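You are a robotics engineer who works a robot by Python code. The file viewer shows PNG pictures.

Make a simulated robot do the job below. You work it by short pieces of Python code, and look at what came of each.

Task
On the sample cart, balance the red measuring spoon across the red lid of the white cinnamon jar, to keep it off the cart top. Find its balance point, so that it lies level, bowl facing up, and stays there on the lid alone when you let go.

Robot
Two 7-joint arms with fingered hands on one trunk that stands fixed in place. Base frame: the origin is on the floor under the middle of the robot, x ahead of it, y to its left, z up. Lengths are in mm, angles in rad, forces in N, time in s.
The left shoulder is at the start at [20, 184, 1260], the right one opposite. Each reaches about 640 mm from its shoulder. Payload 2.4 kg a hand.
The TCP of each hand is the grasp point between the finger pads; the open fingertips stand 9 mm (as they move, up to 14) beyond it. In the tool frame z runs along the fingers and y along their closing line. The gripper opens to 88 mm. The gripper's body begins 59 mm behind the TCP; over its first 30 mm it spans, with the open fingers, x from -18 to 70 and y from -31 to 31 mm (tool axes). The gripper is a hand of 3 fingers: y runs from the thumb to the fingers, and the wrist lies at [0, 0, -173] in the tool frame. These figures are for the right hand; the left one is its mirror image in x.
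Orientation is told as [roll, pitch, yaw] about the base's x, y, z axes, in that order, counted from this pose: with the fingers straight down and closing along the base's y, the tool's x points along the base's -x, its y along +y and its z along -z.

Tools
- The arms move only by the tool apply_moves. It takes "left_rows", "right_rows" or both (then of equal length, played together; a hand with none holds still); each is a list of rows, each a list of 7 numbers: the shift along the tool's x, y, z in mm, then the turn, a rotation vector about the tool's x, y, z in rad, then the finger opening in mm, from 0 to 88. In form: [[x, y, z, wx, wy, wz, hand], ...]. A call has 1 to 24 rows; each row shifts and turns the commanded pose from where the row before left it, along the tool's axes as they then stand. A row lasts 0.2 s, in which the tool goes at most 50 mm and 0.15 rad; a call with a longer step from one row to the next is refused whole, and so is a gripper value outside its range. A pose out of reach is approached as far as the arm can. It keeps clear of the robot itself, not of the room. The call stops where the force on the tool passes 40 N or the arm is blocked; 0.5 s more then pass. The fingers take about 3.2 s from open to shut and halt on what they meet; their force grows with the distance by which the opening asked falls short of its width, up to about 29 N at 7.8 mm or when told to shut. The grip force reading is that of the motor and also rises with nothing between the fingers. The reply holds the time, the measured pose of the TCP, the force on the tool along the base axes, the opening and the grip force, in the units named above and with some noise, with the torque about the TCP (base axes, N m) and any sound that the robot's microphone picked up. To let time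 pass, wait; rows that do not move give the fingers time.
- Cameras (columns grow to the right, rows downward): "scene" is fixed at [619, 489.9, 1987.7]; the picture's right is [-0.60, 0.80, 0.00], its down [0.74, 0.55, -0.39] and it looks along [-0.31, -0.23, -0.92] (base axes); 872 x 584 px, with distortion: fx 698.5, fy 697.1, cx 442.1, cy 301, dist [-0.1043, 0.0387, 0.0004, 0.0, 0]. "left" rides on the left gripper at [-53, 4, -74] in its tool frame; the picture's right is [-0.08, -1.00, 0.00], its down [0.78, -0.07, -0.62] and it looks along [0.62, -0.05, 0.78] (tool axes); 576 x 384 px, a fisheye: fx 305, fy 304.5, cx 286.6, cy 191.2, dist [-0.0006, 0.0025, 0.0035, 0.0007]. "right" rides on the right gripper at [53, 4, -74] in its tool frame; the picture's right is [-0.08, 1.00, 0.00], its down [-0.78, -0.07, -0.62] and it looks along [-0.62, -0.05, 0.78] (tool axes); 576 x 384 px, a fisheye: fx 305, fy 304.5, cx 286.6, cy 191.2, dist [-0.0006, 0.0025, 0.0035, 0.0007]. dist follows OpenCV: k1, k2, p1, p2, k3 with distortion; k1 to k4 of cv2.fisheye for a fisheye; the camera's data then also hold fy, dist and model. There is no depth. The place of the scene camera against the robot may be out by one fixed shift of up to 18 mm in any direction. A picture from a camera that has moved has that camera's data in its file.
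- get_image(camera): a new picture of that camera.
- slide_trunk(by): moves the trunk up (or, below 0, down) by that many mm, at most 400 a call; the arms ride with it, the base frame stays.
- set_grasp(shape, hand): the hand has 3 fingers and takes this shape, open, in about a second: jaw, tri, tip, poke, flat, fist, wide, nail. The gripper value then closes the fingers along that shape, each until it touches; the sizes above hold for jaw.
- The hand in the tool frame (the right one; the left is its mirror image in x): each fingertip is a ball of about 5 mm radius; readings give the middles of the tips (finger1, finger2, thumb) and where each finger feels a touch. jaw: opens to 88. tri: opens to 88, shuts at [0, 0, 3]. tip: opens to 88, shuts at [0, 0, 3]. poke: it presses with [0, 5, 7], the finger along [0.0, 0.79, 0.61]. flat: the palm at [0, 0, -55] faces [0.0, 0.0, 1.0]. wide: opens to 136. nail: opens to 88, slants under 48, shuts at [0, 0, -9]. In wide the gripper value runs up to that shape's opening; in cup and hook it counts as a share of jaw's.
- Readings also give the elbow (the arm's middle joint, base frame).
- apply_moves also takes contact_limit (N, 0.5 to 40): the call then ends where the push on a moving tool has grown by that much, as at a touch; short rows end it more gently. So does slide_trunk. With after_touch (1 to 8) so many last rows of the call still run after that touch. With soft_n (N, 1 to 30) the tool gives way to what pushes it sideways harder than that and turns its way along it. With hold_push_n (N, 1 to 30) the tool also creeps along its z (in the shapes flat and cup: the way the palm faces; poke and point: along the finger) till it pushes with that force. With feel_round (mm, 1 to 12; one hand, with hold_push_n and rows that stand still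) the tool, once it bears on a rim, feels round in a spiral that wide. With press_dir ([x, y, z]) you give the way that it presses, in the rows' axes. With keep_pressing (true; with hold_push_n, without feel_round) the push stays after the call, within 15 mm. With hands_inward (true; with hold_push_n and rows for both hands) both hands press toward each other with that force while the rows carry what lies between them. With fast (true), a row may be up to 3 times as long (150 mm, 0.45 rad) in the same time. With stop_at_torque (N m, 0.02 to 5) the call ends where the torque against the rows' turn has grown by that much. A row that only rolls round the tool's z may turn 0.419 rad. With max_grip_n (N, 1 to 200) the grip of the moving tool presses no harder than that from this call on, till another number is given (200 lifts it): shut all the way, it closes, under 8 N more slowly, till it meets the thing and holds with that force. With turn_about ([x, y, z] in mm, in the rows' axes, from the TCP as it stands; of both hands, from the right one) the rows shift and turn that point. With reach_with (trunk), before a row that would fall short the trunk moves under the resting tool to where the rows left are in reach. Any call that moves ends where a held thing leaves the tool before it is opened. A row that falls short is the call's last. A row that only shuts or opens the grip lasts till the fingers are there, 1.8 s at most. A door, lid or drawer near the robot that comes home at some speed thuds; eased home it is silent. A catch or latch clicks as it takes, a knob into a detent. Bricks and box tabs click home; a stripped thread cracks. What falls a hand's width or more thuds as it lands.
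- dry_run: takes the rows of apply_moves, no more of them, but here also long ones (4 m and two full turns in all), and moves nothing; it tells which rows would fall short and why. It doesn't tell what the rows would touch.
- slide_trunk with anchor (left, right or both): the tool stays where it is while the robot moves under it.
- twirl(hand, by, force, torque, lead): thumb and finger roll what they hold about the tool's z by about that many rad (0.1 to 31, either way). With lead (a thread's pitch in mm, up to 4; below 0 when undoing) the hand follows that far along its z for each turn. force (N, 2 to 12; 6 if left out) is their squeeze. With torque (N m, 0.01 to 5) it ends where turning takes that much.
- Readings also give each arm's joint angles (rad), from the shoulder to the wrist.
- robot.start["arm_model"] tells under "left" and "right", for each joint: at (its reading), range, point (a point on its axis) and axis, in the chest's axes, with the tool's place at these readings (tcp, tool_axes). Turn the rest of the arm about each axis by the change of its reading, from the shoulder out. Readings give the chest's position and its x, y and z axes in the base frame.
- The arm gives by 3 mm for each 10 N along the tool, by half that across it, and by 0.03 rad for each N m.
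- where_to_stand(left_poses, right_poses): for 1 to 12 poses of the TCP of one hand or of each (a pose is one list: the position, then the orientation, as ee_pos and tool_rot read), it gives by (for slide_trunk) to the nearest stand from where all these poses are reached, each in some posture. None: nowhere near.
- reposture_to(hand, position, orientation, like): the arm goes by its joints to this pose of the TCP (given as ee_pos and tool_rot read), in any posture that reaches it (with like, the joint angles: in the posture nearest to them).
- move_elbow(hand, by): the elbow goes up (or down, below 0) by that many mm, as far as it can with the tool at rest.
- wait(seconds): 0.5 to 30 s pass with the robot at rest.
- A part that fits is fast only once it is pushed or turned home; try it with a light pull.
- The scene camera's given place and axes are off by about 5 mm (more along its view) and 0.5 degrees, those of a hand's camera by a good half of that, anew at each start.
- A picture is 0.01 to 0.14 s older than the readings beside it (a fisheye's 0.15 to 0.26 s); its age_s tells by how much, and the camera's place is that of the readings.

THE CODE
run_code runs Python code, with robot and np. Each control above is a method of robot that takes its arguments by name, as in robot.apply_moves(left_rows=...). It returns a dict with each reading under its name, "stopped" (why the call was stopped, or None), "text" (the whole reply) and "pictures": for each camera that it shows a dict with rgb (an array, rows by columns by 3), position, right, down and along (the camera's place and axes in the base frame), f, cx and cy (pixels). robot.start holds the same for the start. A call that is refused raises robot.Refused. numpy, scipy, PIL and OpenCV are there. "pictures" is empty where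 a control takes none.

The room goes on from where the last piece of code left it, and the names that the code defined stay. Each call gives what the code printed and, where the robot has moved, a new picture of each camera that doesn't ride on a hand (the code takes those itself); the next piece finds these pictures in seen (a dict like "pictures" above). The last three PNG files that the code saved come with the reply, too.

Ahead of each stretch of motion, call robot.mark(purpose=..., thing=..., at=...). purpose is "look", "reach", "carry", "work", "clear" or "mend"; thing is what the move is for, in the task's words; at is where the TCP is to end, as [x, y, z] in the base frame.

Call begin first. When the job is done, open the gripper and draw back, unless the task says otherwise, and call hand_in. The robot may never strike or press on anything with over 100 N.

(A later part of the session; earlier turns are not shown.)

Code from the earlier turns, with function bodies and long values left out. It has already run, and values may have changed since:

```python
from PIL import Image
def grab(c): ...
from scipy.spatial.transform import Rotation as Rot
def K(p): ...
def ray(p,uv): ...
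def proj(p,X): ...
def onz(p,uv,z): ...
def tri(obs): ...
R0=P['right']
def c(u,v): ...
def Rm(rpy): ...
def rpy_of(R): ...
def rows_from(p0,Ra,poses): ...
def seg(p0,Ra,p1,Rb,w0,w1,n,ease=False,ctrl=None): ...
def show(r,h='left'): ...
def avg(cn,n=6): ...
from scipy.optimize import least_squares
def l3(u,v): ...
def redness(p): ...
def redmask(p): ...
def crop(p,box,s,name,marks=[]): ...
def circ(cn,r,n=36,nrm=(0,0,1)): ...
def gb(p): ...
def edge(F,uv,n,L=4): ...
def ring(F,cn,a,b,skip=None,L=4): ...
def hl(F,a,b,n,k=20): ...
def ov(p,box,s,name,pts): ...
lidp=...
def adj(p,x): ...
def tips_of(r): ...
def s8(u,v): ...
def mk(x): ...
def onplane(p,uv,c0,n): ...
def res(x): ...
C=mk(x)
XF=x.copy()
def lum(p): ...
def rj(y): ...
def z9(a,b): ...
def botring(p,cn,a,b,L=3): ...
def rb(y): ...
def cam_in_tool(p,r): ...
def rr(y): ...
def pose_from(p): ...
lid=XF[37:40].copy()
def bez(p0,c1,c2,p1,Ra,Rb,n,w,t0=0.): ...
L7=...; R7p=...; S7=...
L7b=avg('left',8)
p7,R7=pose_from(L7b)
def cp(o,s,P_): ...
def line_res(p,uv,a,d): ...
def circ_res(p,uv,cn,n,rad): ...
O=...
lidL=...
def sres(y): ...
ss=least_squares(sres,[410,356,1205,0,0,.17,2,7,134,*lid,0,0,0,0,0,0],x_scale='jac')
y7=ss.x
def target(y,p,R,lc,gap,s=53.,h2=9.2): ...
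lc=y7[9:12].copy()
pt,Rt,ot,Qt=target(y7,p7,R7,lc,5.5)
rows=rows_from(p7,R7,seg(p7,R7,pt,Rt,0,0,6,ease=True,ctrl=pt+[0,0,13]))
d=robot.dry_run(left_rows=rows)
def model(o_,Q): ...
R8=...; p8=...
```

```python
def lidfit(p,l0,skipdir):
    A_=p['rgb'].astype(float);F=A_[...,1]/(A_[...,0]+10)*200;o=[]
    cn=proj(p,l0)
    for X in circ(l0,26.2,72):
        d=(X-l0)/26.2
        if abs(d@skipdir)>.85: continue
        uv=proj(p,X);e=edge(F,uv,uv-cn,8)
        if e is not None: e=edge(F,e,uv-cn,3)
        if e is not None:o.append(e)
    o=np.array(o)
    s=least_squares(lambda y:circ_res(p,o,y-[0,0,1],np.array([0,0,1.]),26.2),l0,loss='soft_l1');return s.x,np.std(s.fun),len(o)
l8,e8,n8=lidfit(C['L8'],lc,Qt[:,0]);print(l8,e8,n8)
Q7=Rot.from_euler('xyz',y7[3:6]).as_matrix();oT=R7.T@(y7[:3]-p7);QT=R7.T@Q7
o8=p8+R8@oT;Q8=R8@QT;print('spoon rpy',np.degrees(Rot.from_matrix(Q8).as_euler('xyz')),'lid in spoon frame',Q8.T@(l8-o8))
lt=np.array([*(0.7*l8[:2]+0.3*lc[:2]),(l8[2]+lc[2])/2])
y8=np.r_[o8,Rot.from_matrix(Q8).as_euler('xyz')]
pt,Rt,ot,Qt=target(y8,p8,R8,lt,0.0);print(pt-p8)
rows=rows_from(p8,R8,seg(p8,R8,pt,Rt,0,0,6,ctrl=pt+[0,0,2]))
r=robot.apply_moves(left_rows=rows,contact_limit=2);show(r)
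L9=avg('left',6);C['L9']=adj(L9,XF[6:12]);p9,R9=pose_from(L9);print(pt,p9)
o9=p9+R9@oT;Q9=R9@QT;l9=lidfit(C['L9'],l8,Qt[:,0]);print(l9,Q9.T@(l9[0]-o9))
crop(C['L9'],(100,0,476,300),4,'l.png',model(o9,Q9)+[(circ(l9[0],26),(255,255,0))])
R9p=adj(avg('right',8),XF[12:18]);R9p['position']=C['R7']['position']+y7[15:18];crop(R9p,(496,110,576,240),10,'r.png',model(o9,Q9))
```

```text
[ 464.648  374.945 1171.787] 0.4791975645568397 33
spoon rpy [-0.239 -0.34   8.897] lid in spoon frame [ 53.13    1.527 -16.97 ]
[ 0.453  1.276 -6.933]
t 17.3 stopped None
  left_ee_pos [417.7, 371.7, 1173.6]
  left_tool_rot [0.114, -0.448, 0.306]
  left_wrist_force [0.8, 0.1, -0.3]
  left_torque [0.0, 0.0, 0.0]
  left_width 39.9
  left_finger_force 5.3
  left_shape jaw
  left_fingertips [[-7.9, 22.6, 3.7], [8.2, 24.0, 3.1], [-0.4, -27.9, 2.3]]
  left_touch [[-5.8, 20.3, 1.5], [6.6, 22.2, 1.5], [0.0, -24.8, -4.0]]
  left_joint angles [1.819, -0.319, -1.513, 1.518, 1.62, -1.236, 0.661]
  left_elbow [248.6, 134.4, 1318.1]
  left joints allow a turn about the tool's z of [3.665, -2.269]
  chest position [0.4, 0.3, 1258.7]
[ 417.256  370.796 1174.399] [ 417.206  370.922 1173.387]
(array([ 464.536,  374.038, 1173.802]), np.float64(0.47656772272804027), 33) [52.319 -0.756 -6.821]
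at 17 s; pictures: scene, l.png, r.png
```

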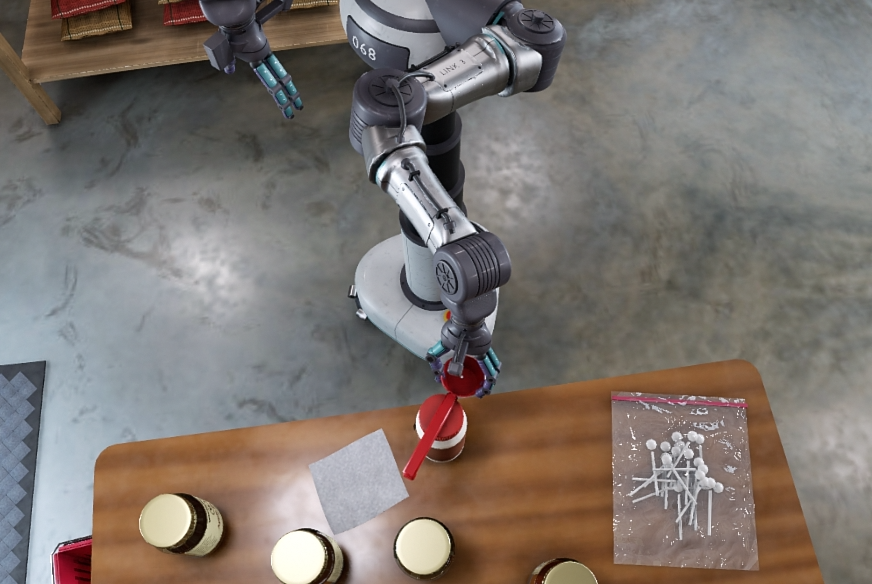

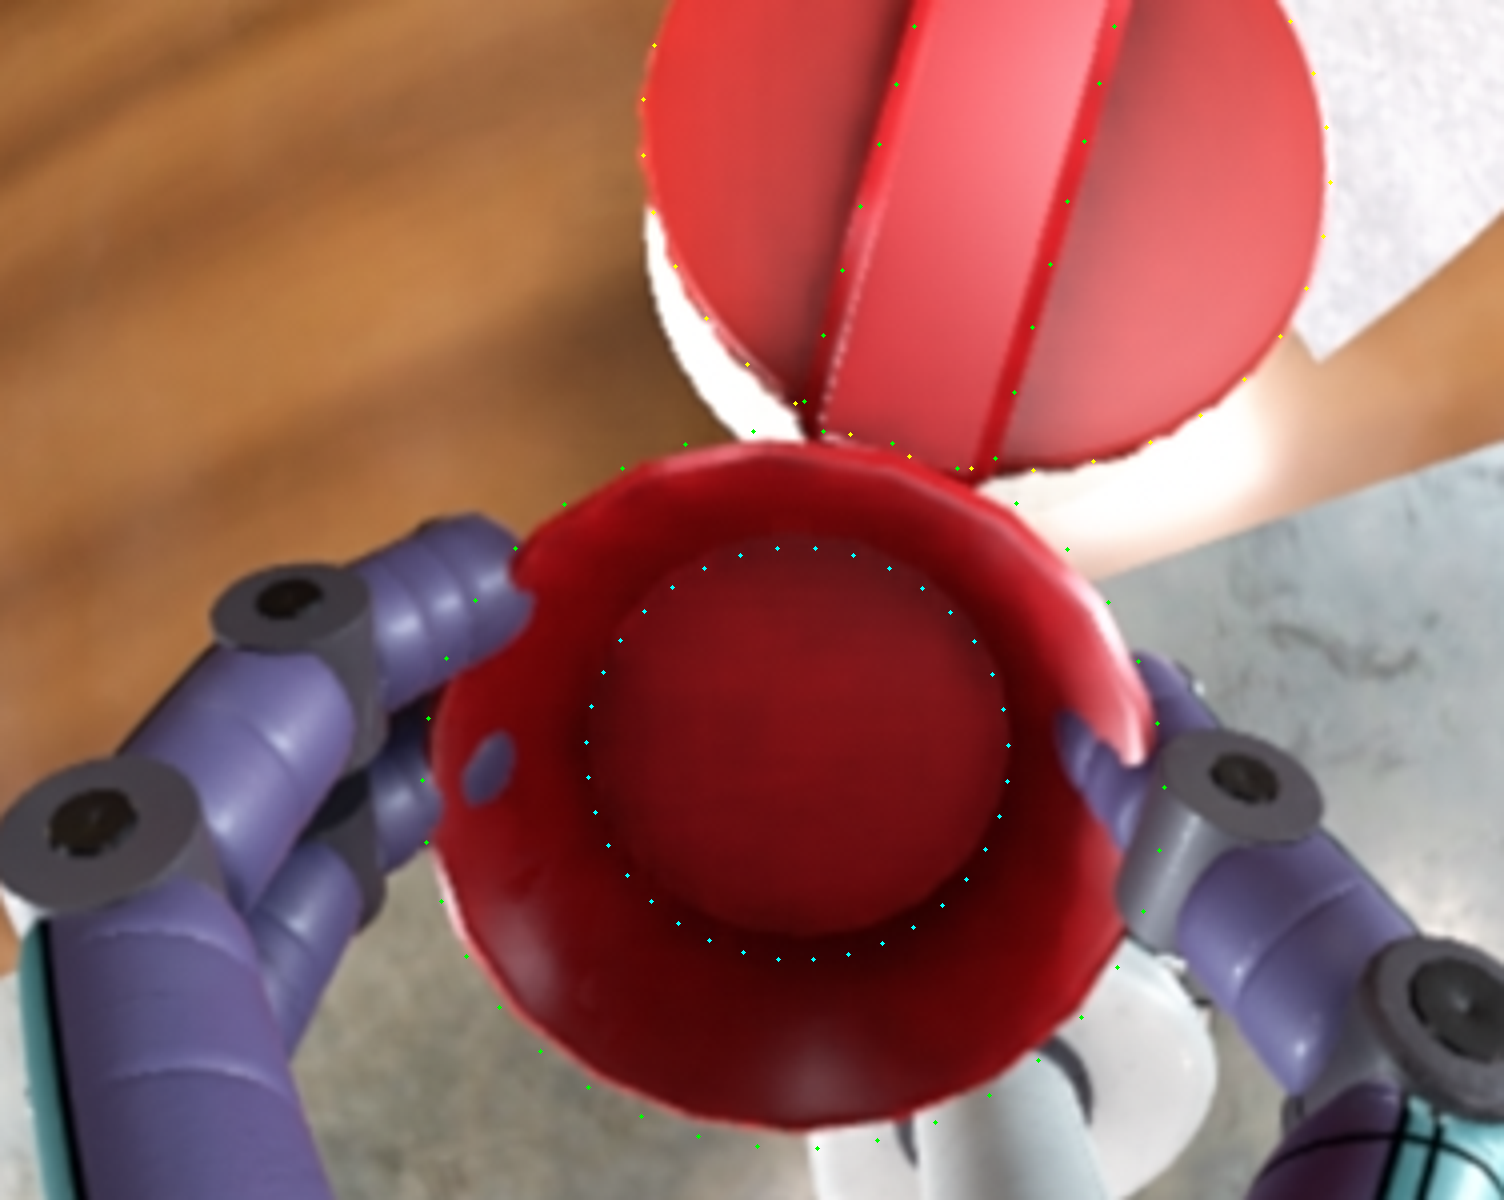

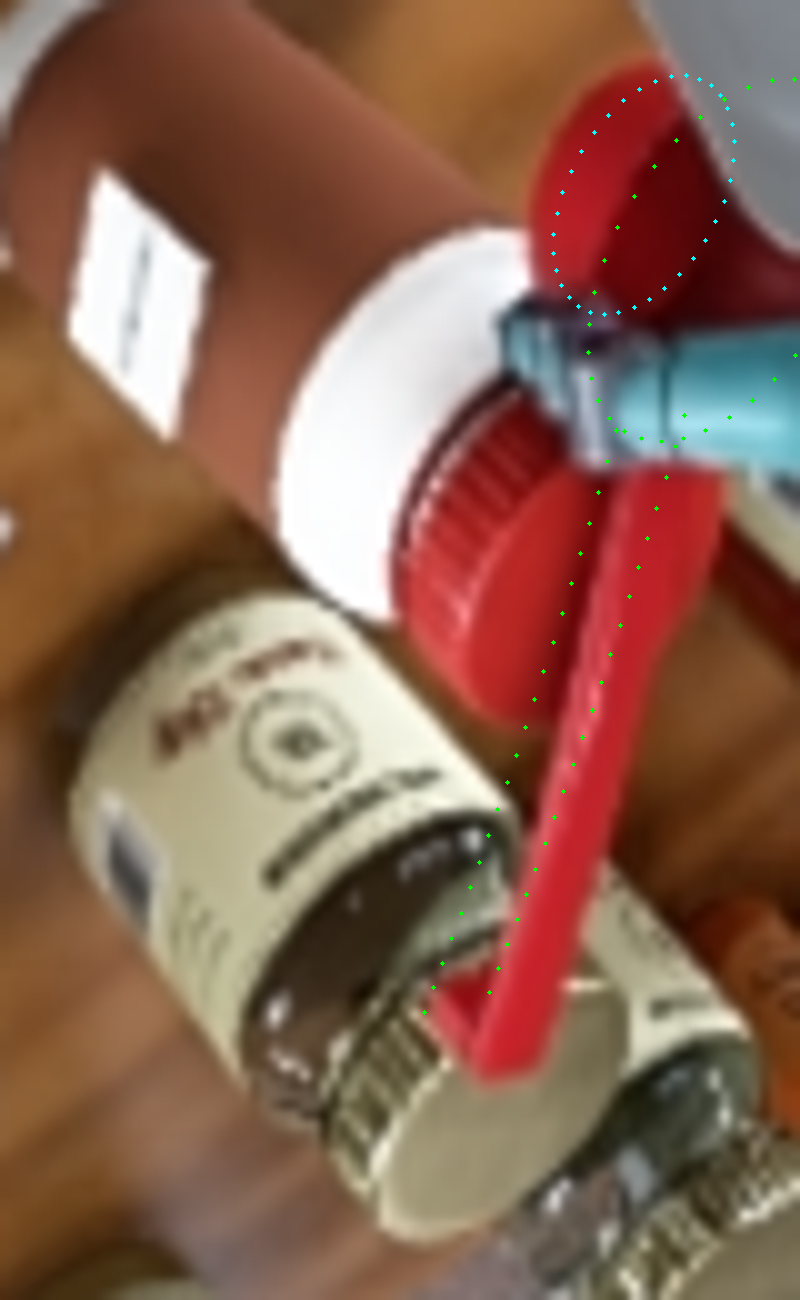

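```python
robot.mark(purpose='clear',thing='red measuring spoon',at=[float(a) for a in (p9+[0,0,1.5]).round(1)])
up=[float(a) for a in R9.T@np.array([0,0,.5])]
rows=[[*up,0,0,0,40],[*up,0,0,0,43.2],[*up,0,0,0,43.2],[0,0,0,0,0,0,46.5],[0,0,0,0,0,0,46.5],[0,0,0,0,0,0,50],[0,0,0,0,0,0,50],[0,0,0,0,0,0,53.2],[0,0,0,0,0,0,53.2]]
r=robot.apply_moves(left_rows=rows);show(r)
L10=avg('left',6);C['L10']=adj(L10,XF[6:12]);p10,R10=pose_from(L10);print(p10)
crop(C['L10'],(100,0,476,300),4,'l.png')
R10p=adj(avg('right',8),XF[12:18]);R10p['position']=C['R7']['position']+y7[15:18];crop(R10p,(496,110,576,240),10,'r.png',model(ot+[0,0,1],Qt))
S10=adj(avg('scene',6),XF[0:6]);S10['position']=S10['position']+y7[12:15];crop(S10,(380,320,520,490),7,'s.png')
```

```text
t 19.2 stopped None
  left_ee_pos [418.9, 371.9, 1174.2]
  left_tool_rot [0.116, -0.448, 0.306]
  left_wrist_force [0.1, 0.1, 0.2]
  left_mean force [0.1, -0.05, 0.08]
  left_torque [0.0, -0.01, -0.04]
  left_width 52.5
  left_finger_force 0.1
  left_shape jaw
  left_fingertips [[-8.1, 31.0, 4.1], [7.9, 32.4, 4.0], [-0.6, -32.9, 2.6]]
  left_joint angles [1.82, -0.316, -1.513, 1.517, 1.618, -1.237, 0.66]
  left_elbow [249.4, 133.7, 1316.8]
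  left joints allow a turn about the tool's z of [3.665, -2.269]
  chest position [0.5, 0.3, 1258.7]
[ 417.393  370.806 1173.685]
at 19 s; pictures: scene, l.png, r.png, s.png
```

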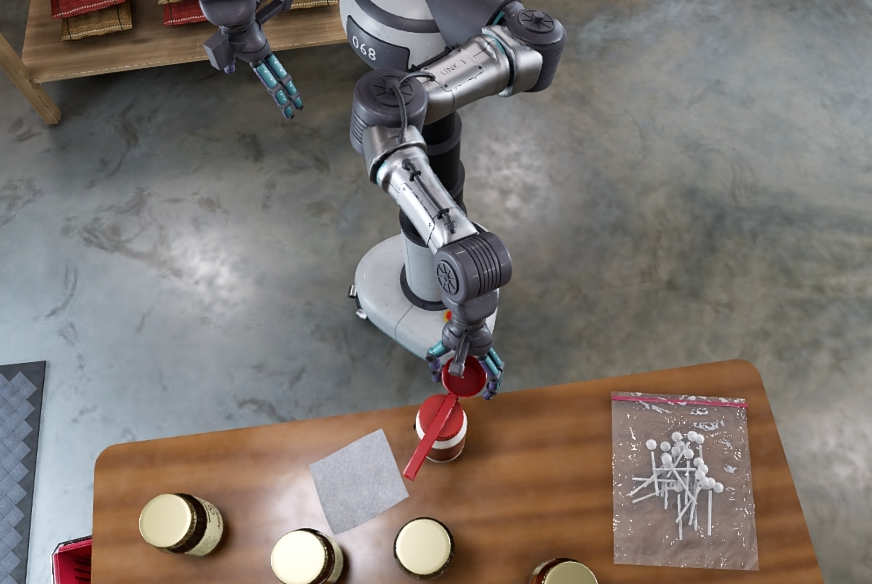

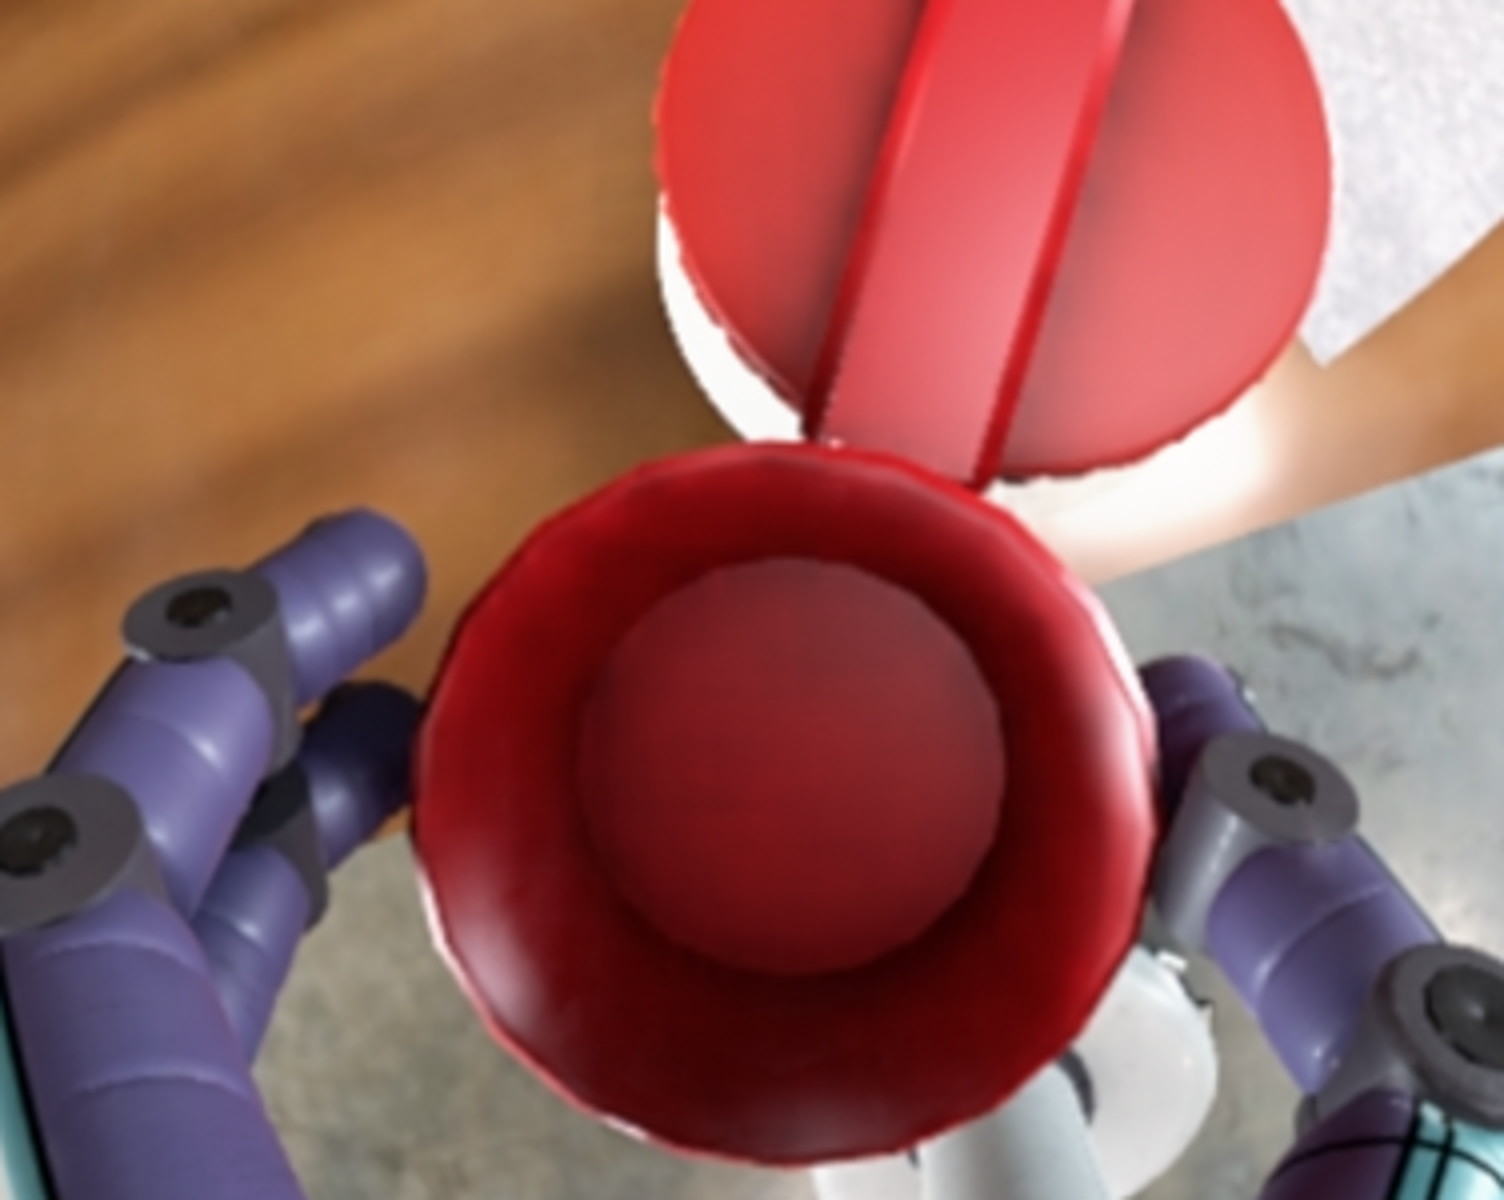

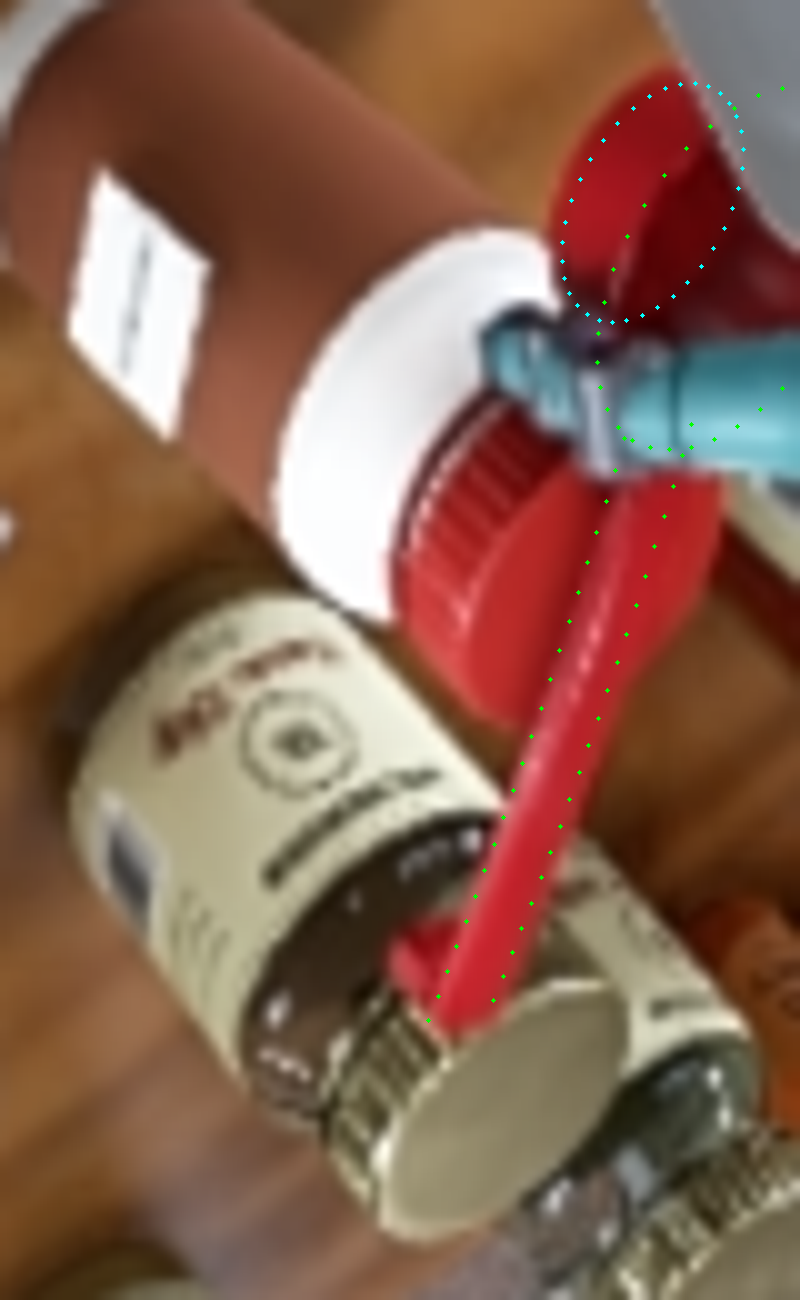

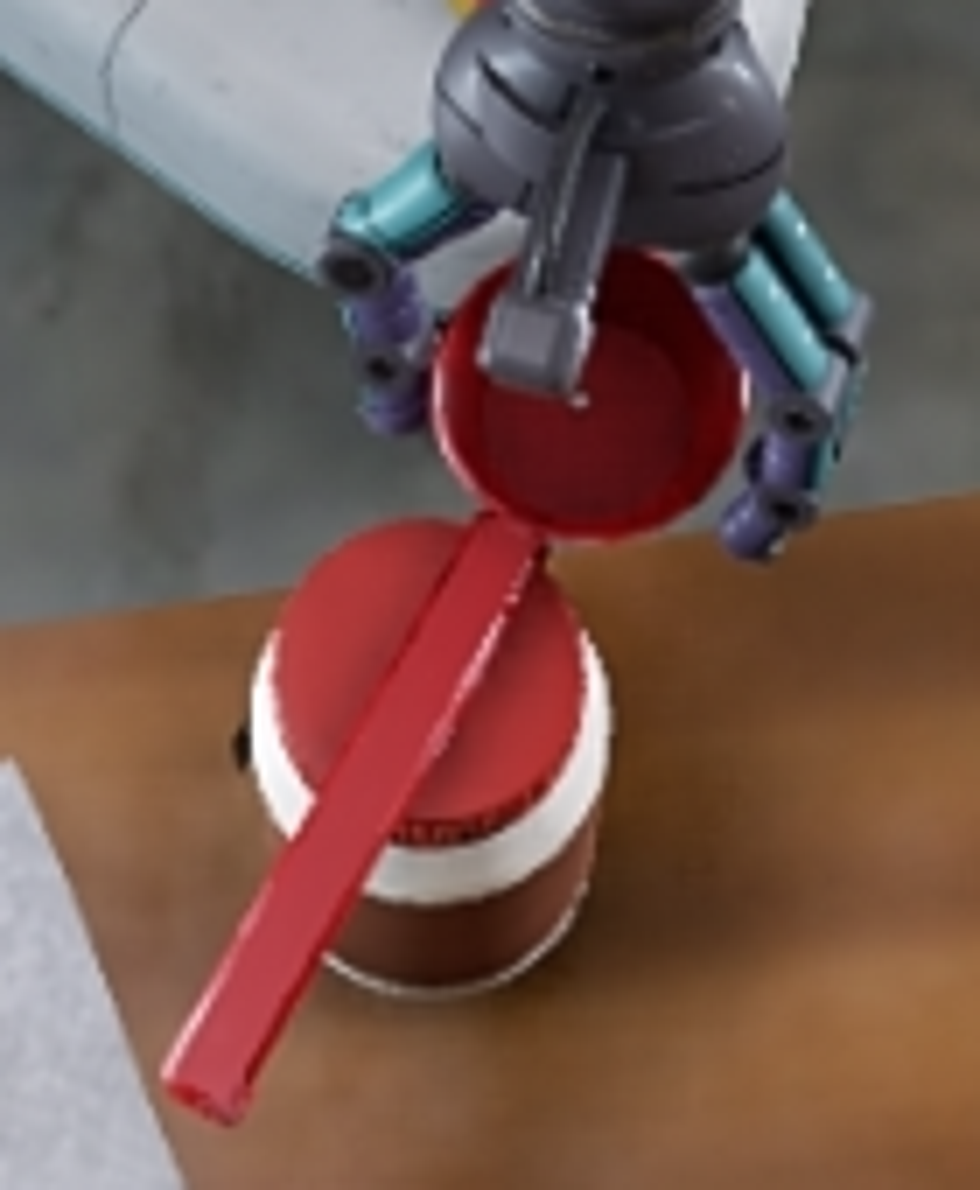

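```python
E=p10-100*R10[:,2]
robot.mark(purpose='clear',thing='red measuring spoon',at=[float(a) for a in E.round(1)])
rows=[[0,0,0,0,0,0,58],[0,0,0,0,0,0,63],[0,0,0,0,0,0,68],[0,0,0,0,0,0,73]]+[[0,0,-dz,0,0,0,w] for dz,w in [(4,78),(8,83),(14,88),(20,88),(24,88),(20,88),(10,88)]]
d=robot.dry_run(left_rows=rows);print(d['text'])
if 'every row is in reach' in d['text']:
    r=robot.apply_moves(left_rows=rows);show(r)
    Sa=avg('scene',4)
    r=robot.wait(seconds=2);print(r['text'][-200:])
    Sb=avg('scene',4)
    L11=adj(avg('left',4),XF[6:12]);crop(L11,(100,0,476,300),3,'l.png')
    R11=adj(avg('right',6),XF[12:18]);R11['position']=C['R7']['position']+y7[15:18];crop(R11,(496,110,576,240),8,'r.png',model(ot+[0,0,1],Qt))
    Image.fromarray(np.hstack([q['rgb'][340:490,390:500] for q in(S10,Sa,Sb)])).resize((1650,750),Image.BICUBIC).save('s.png')
```

```text
every row is in reach
left fingertips at the last pose, as now bent (base frame): [[378.0, 380.0, 1268.0], [364.0, 377.0, 1261.0], [392.0, 318.0, 1259.0]]
t 22.7 stopped None
  left_ee_pos [381.3, 347.6, 1266.5]
  left_tool_rot [0.112, -0.438, 0.305]
  left_wrist_force [0.3, -0.3, -0.1]
  left_torque [-0.02, 0.0, -0.01]
  left_width 87.8
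  left_finger_force 0.1
  left_shape jaw
  left_fingertips [[-9.0, 49.4, 3.2], [8.1, 49.8, 3.9], [0.2, -50.2, 3.2]]
  left_joint angles [2.026, -0.41, -1.63, 1.588, 1.417, -1.438, 0.674]
  left_elbow [225.7, 113.9, 1363.4]
  left joints allow a turn about the tool's z of [3.665, -2.269]
  chest position [0.4, 0.2, 1259.2]
358]
right_elbow: [176.2, -112.5, 1427.6]
trunk travel left (down, up): [-473.0, 357.0]
chest position: [0.4, 0.3, 1259.2]
chest axes: [[1.0, 0.0, -0.0003], [0.0, 1.0, -0.0001], [0.0003, 0.0001, 1.0]]
at 25 s; pictures: scene, l.png, r.png, s.png
```

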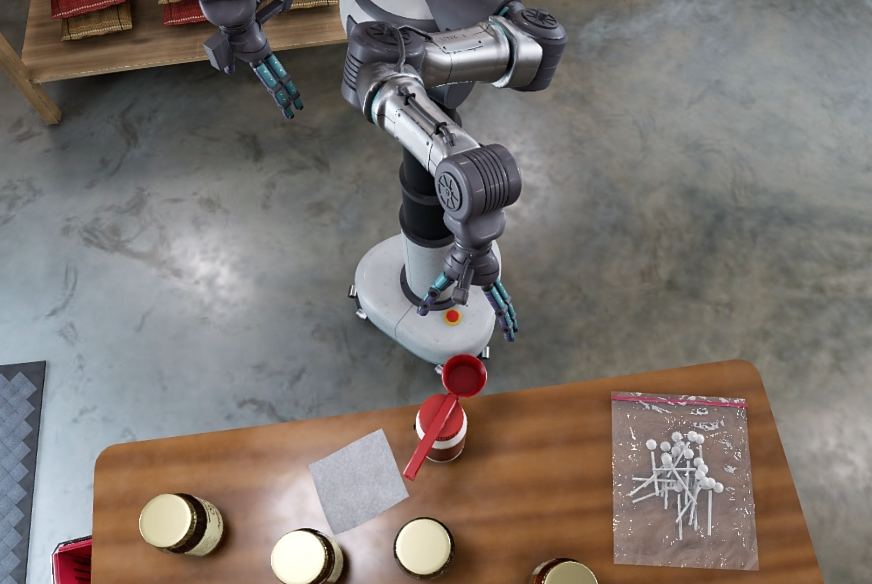

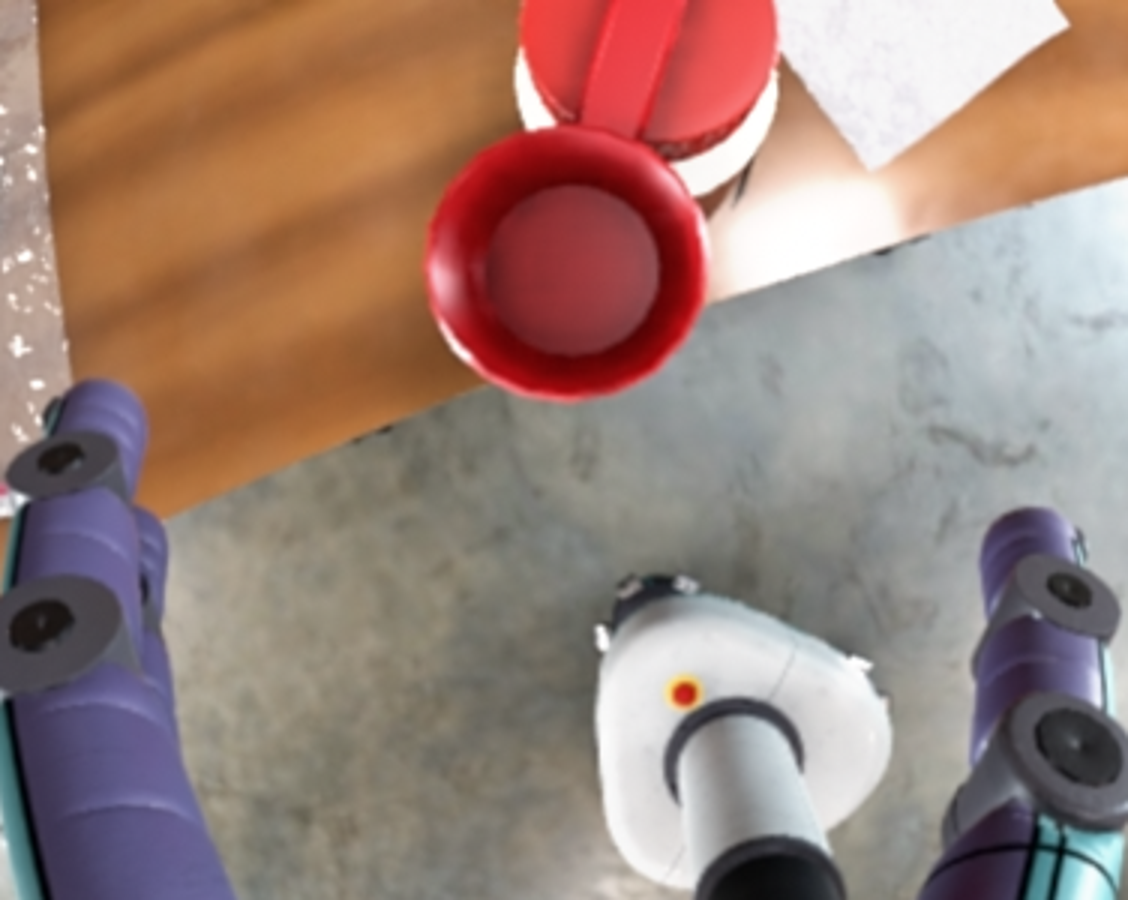

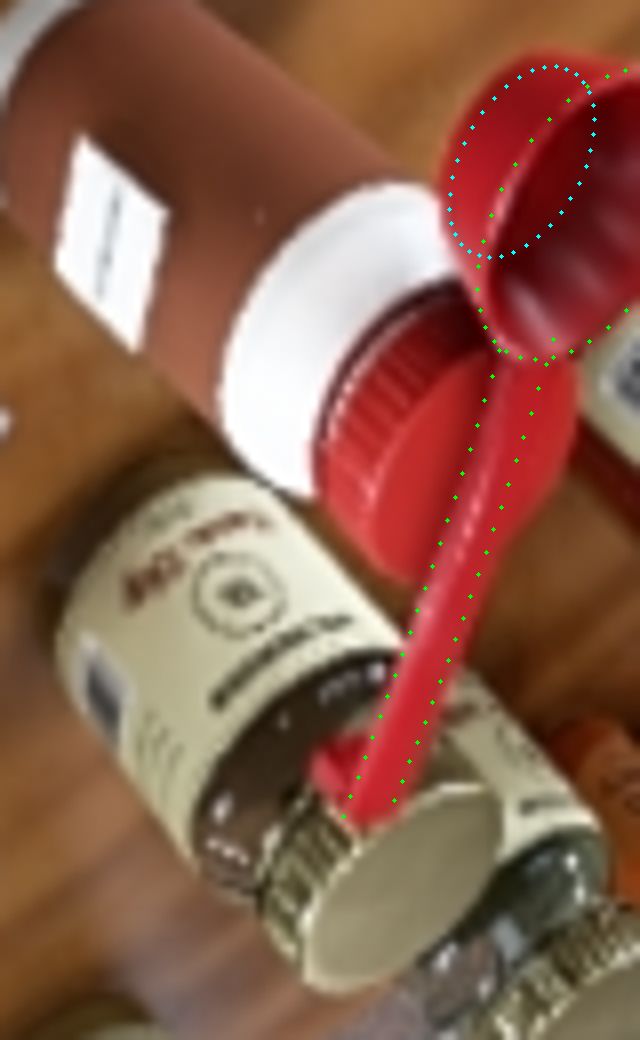

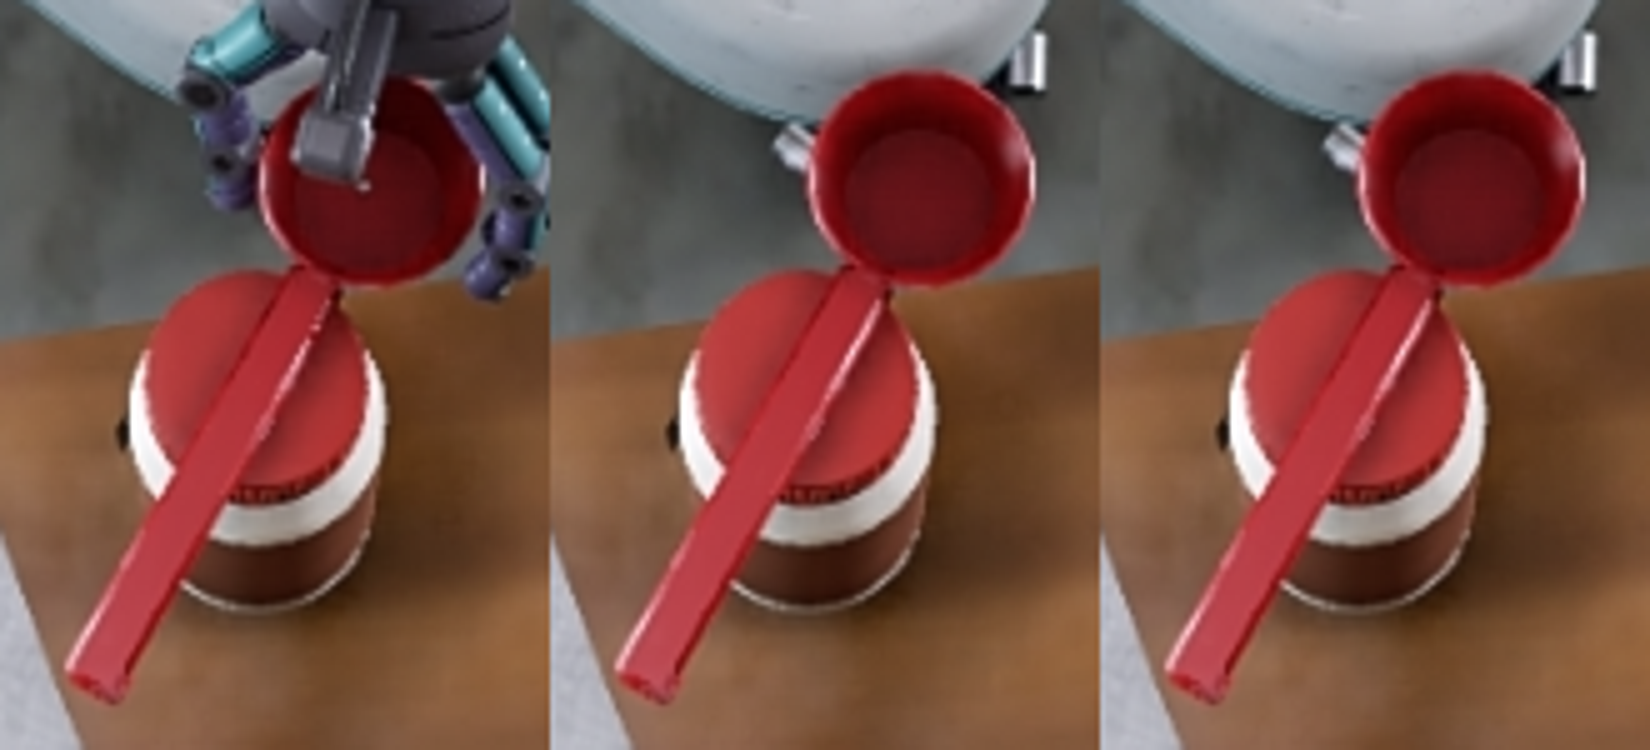

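Request:
hand_in()

```text
Handed in.
```

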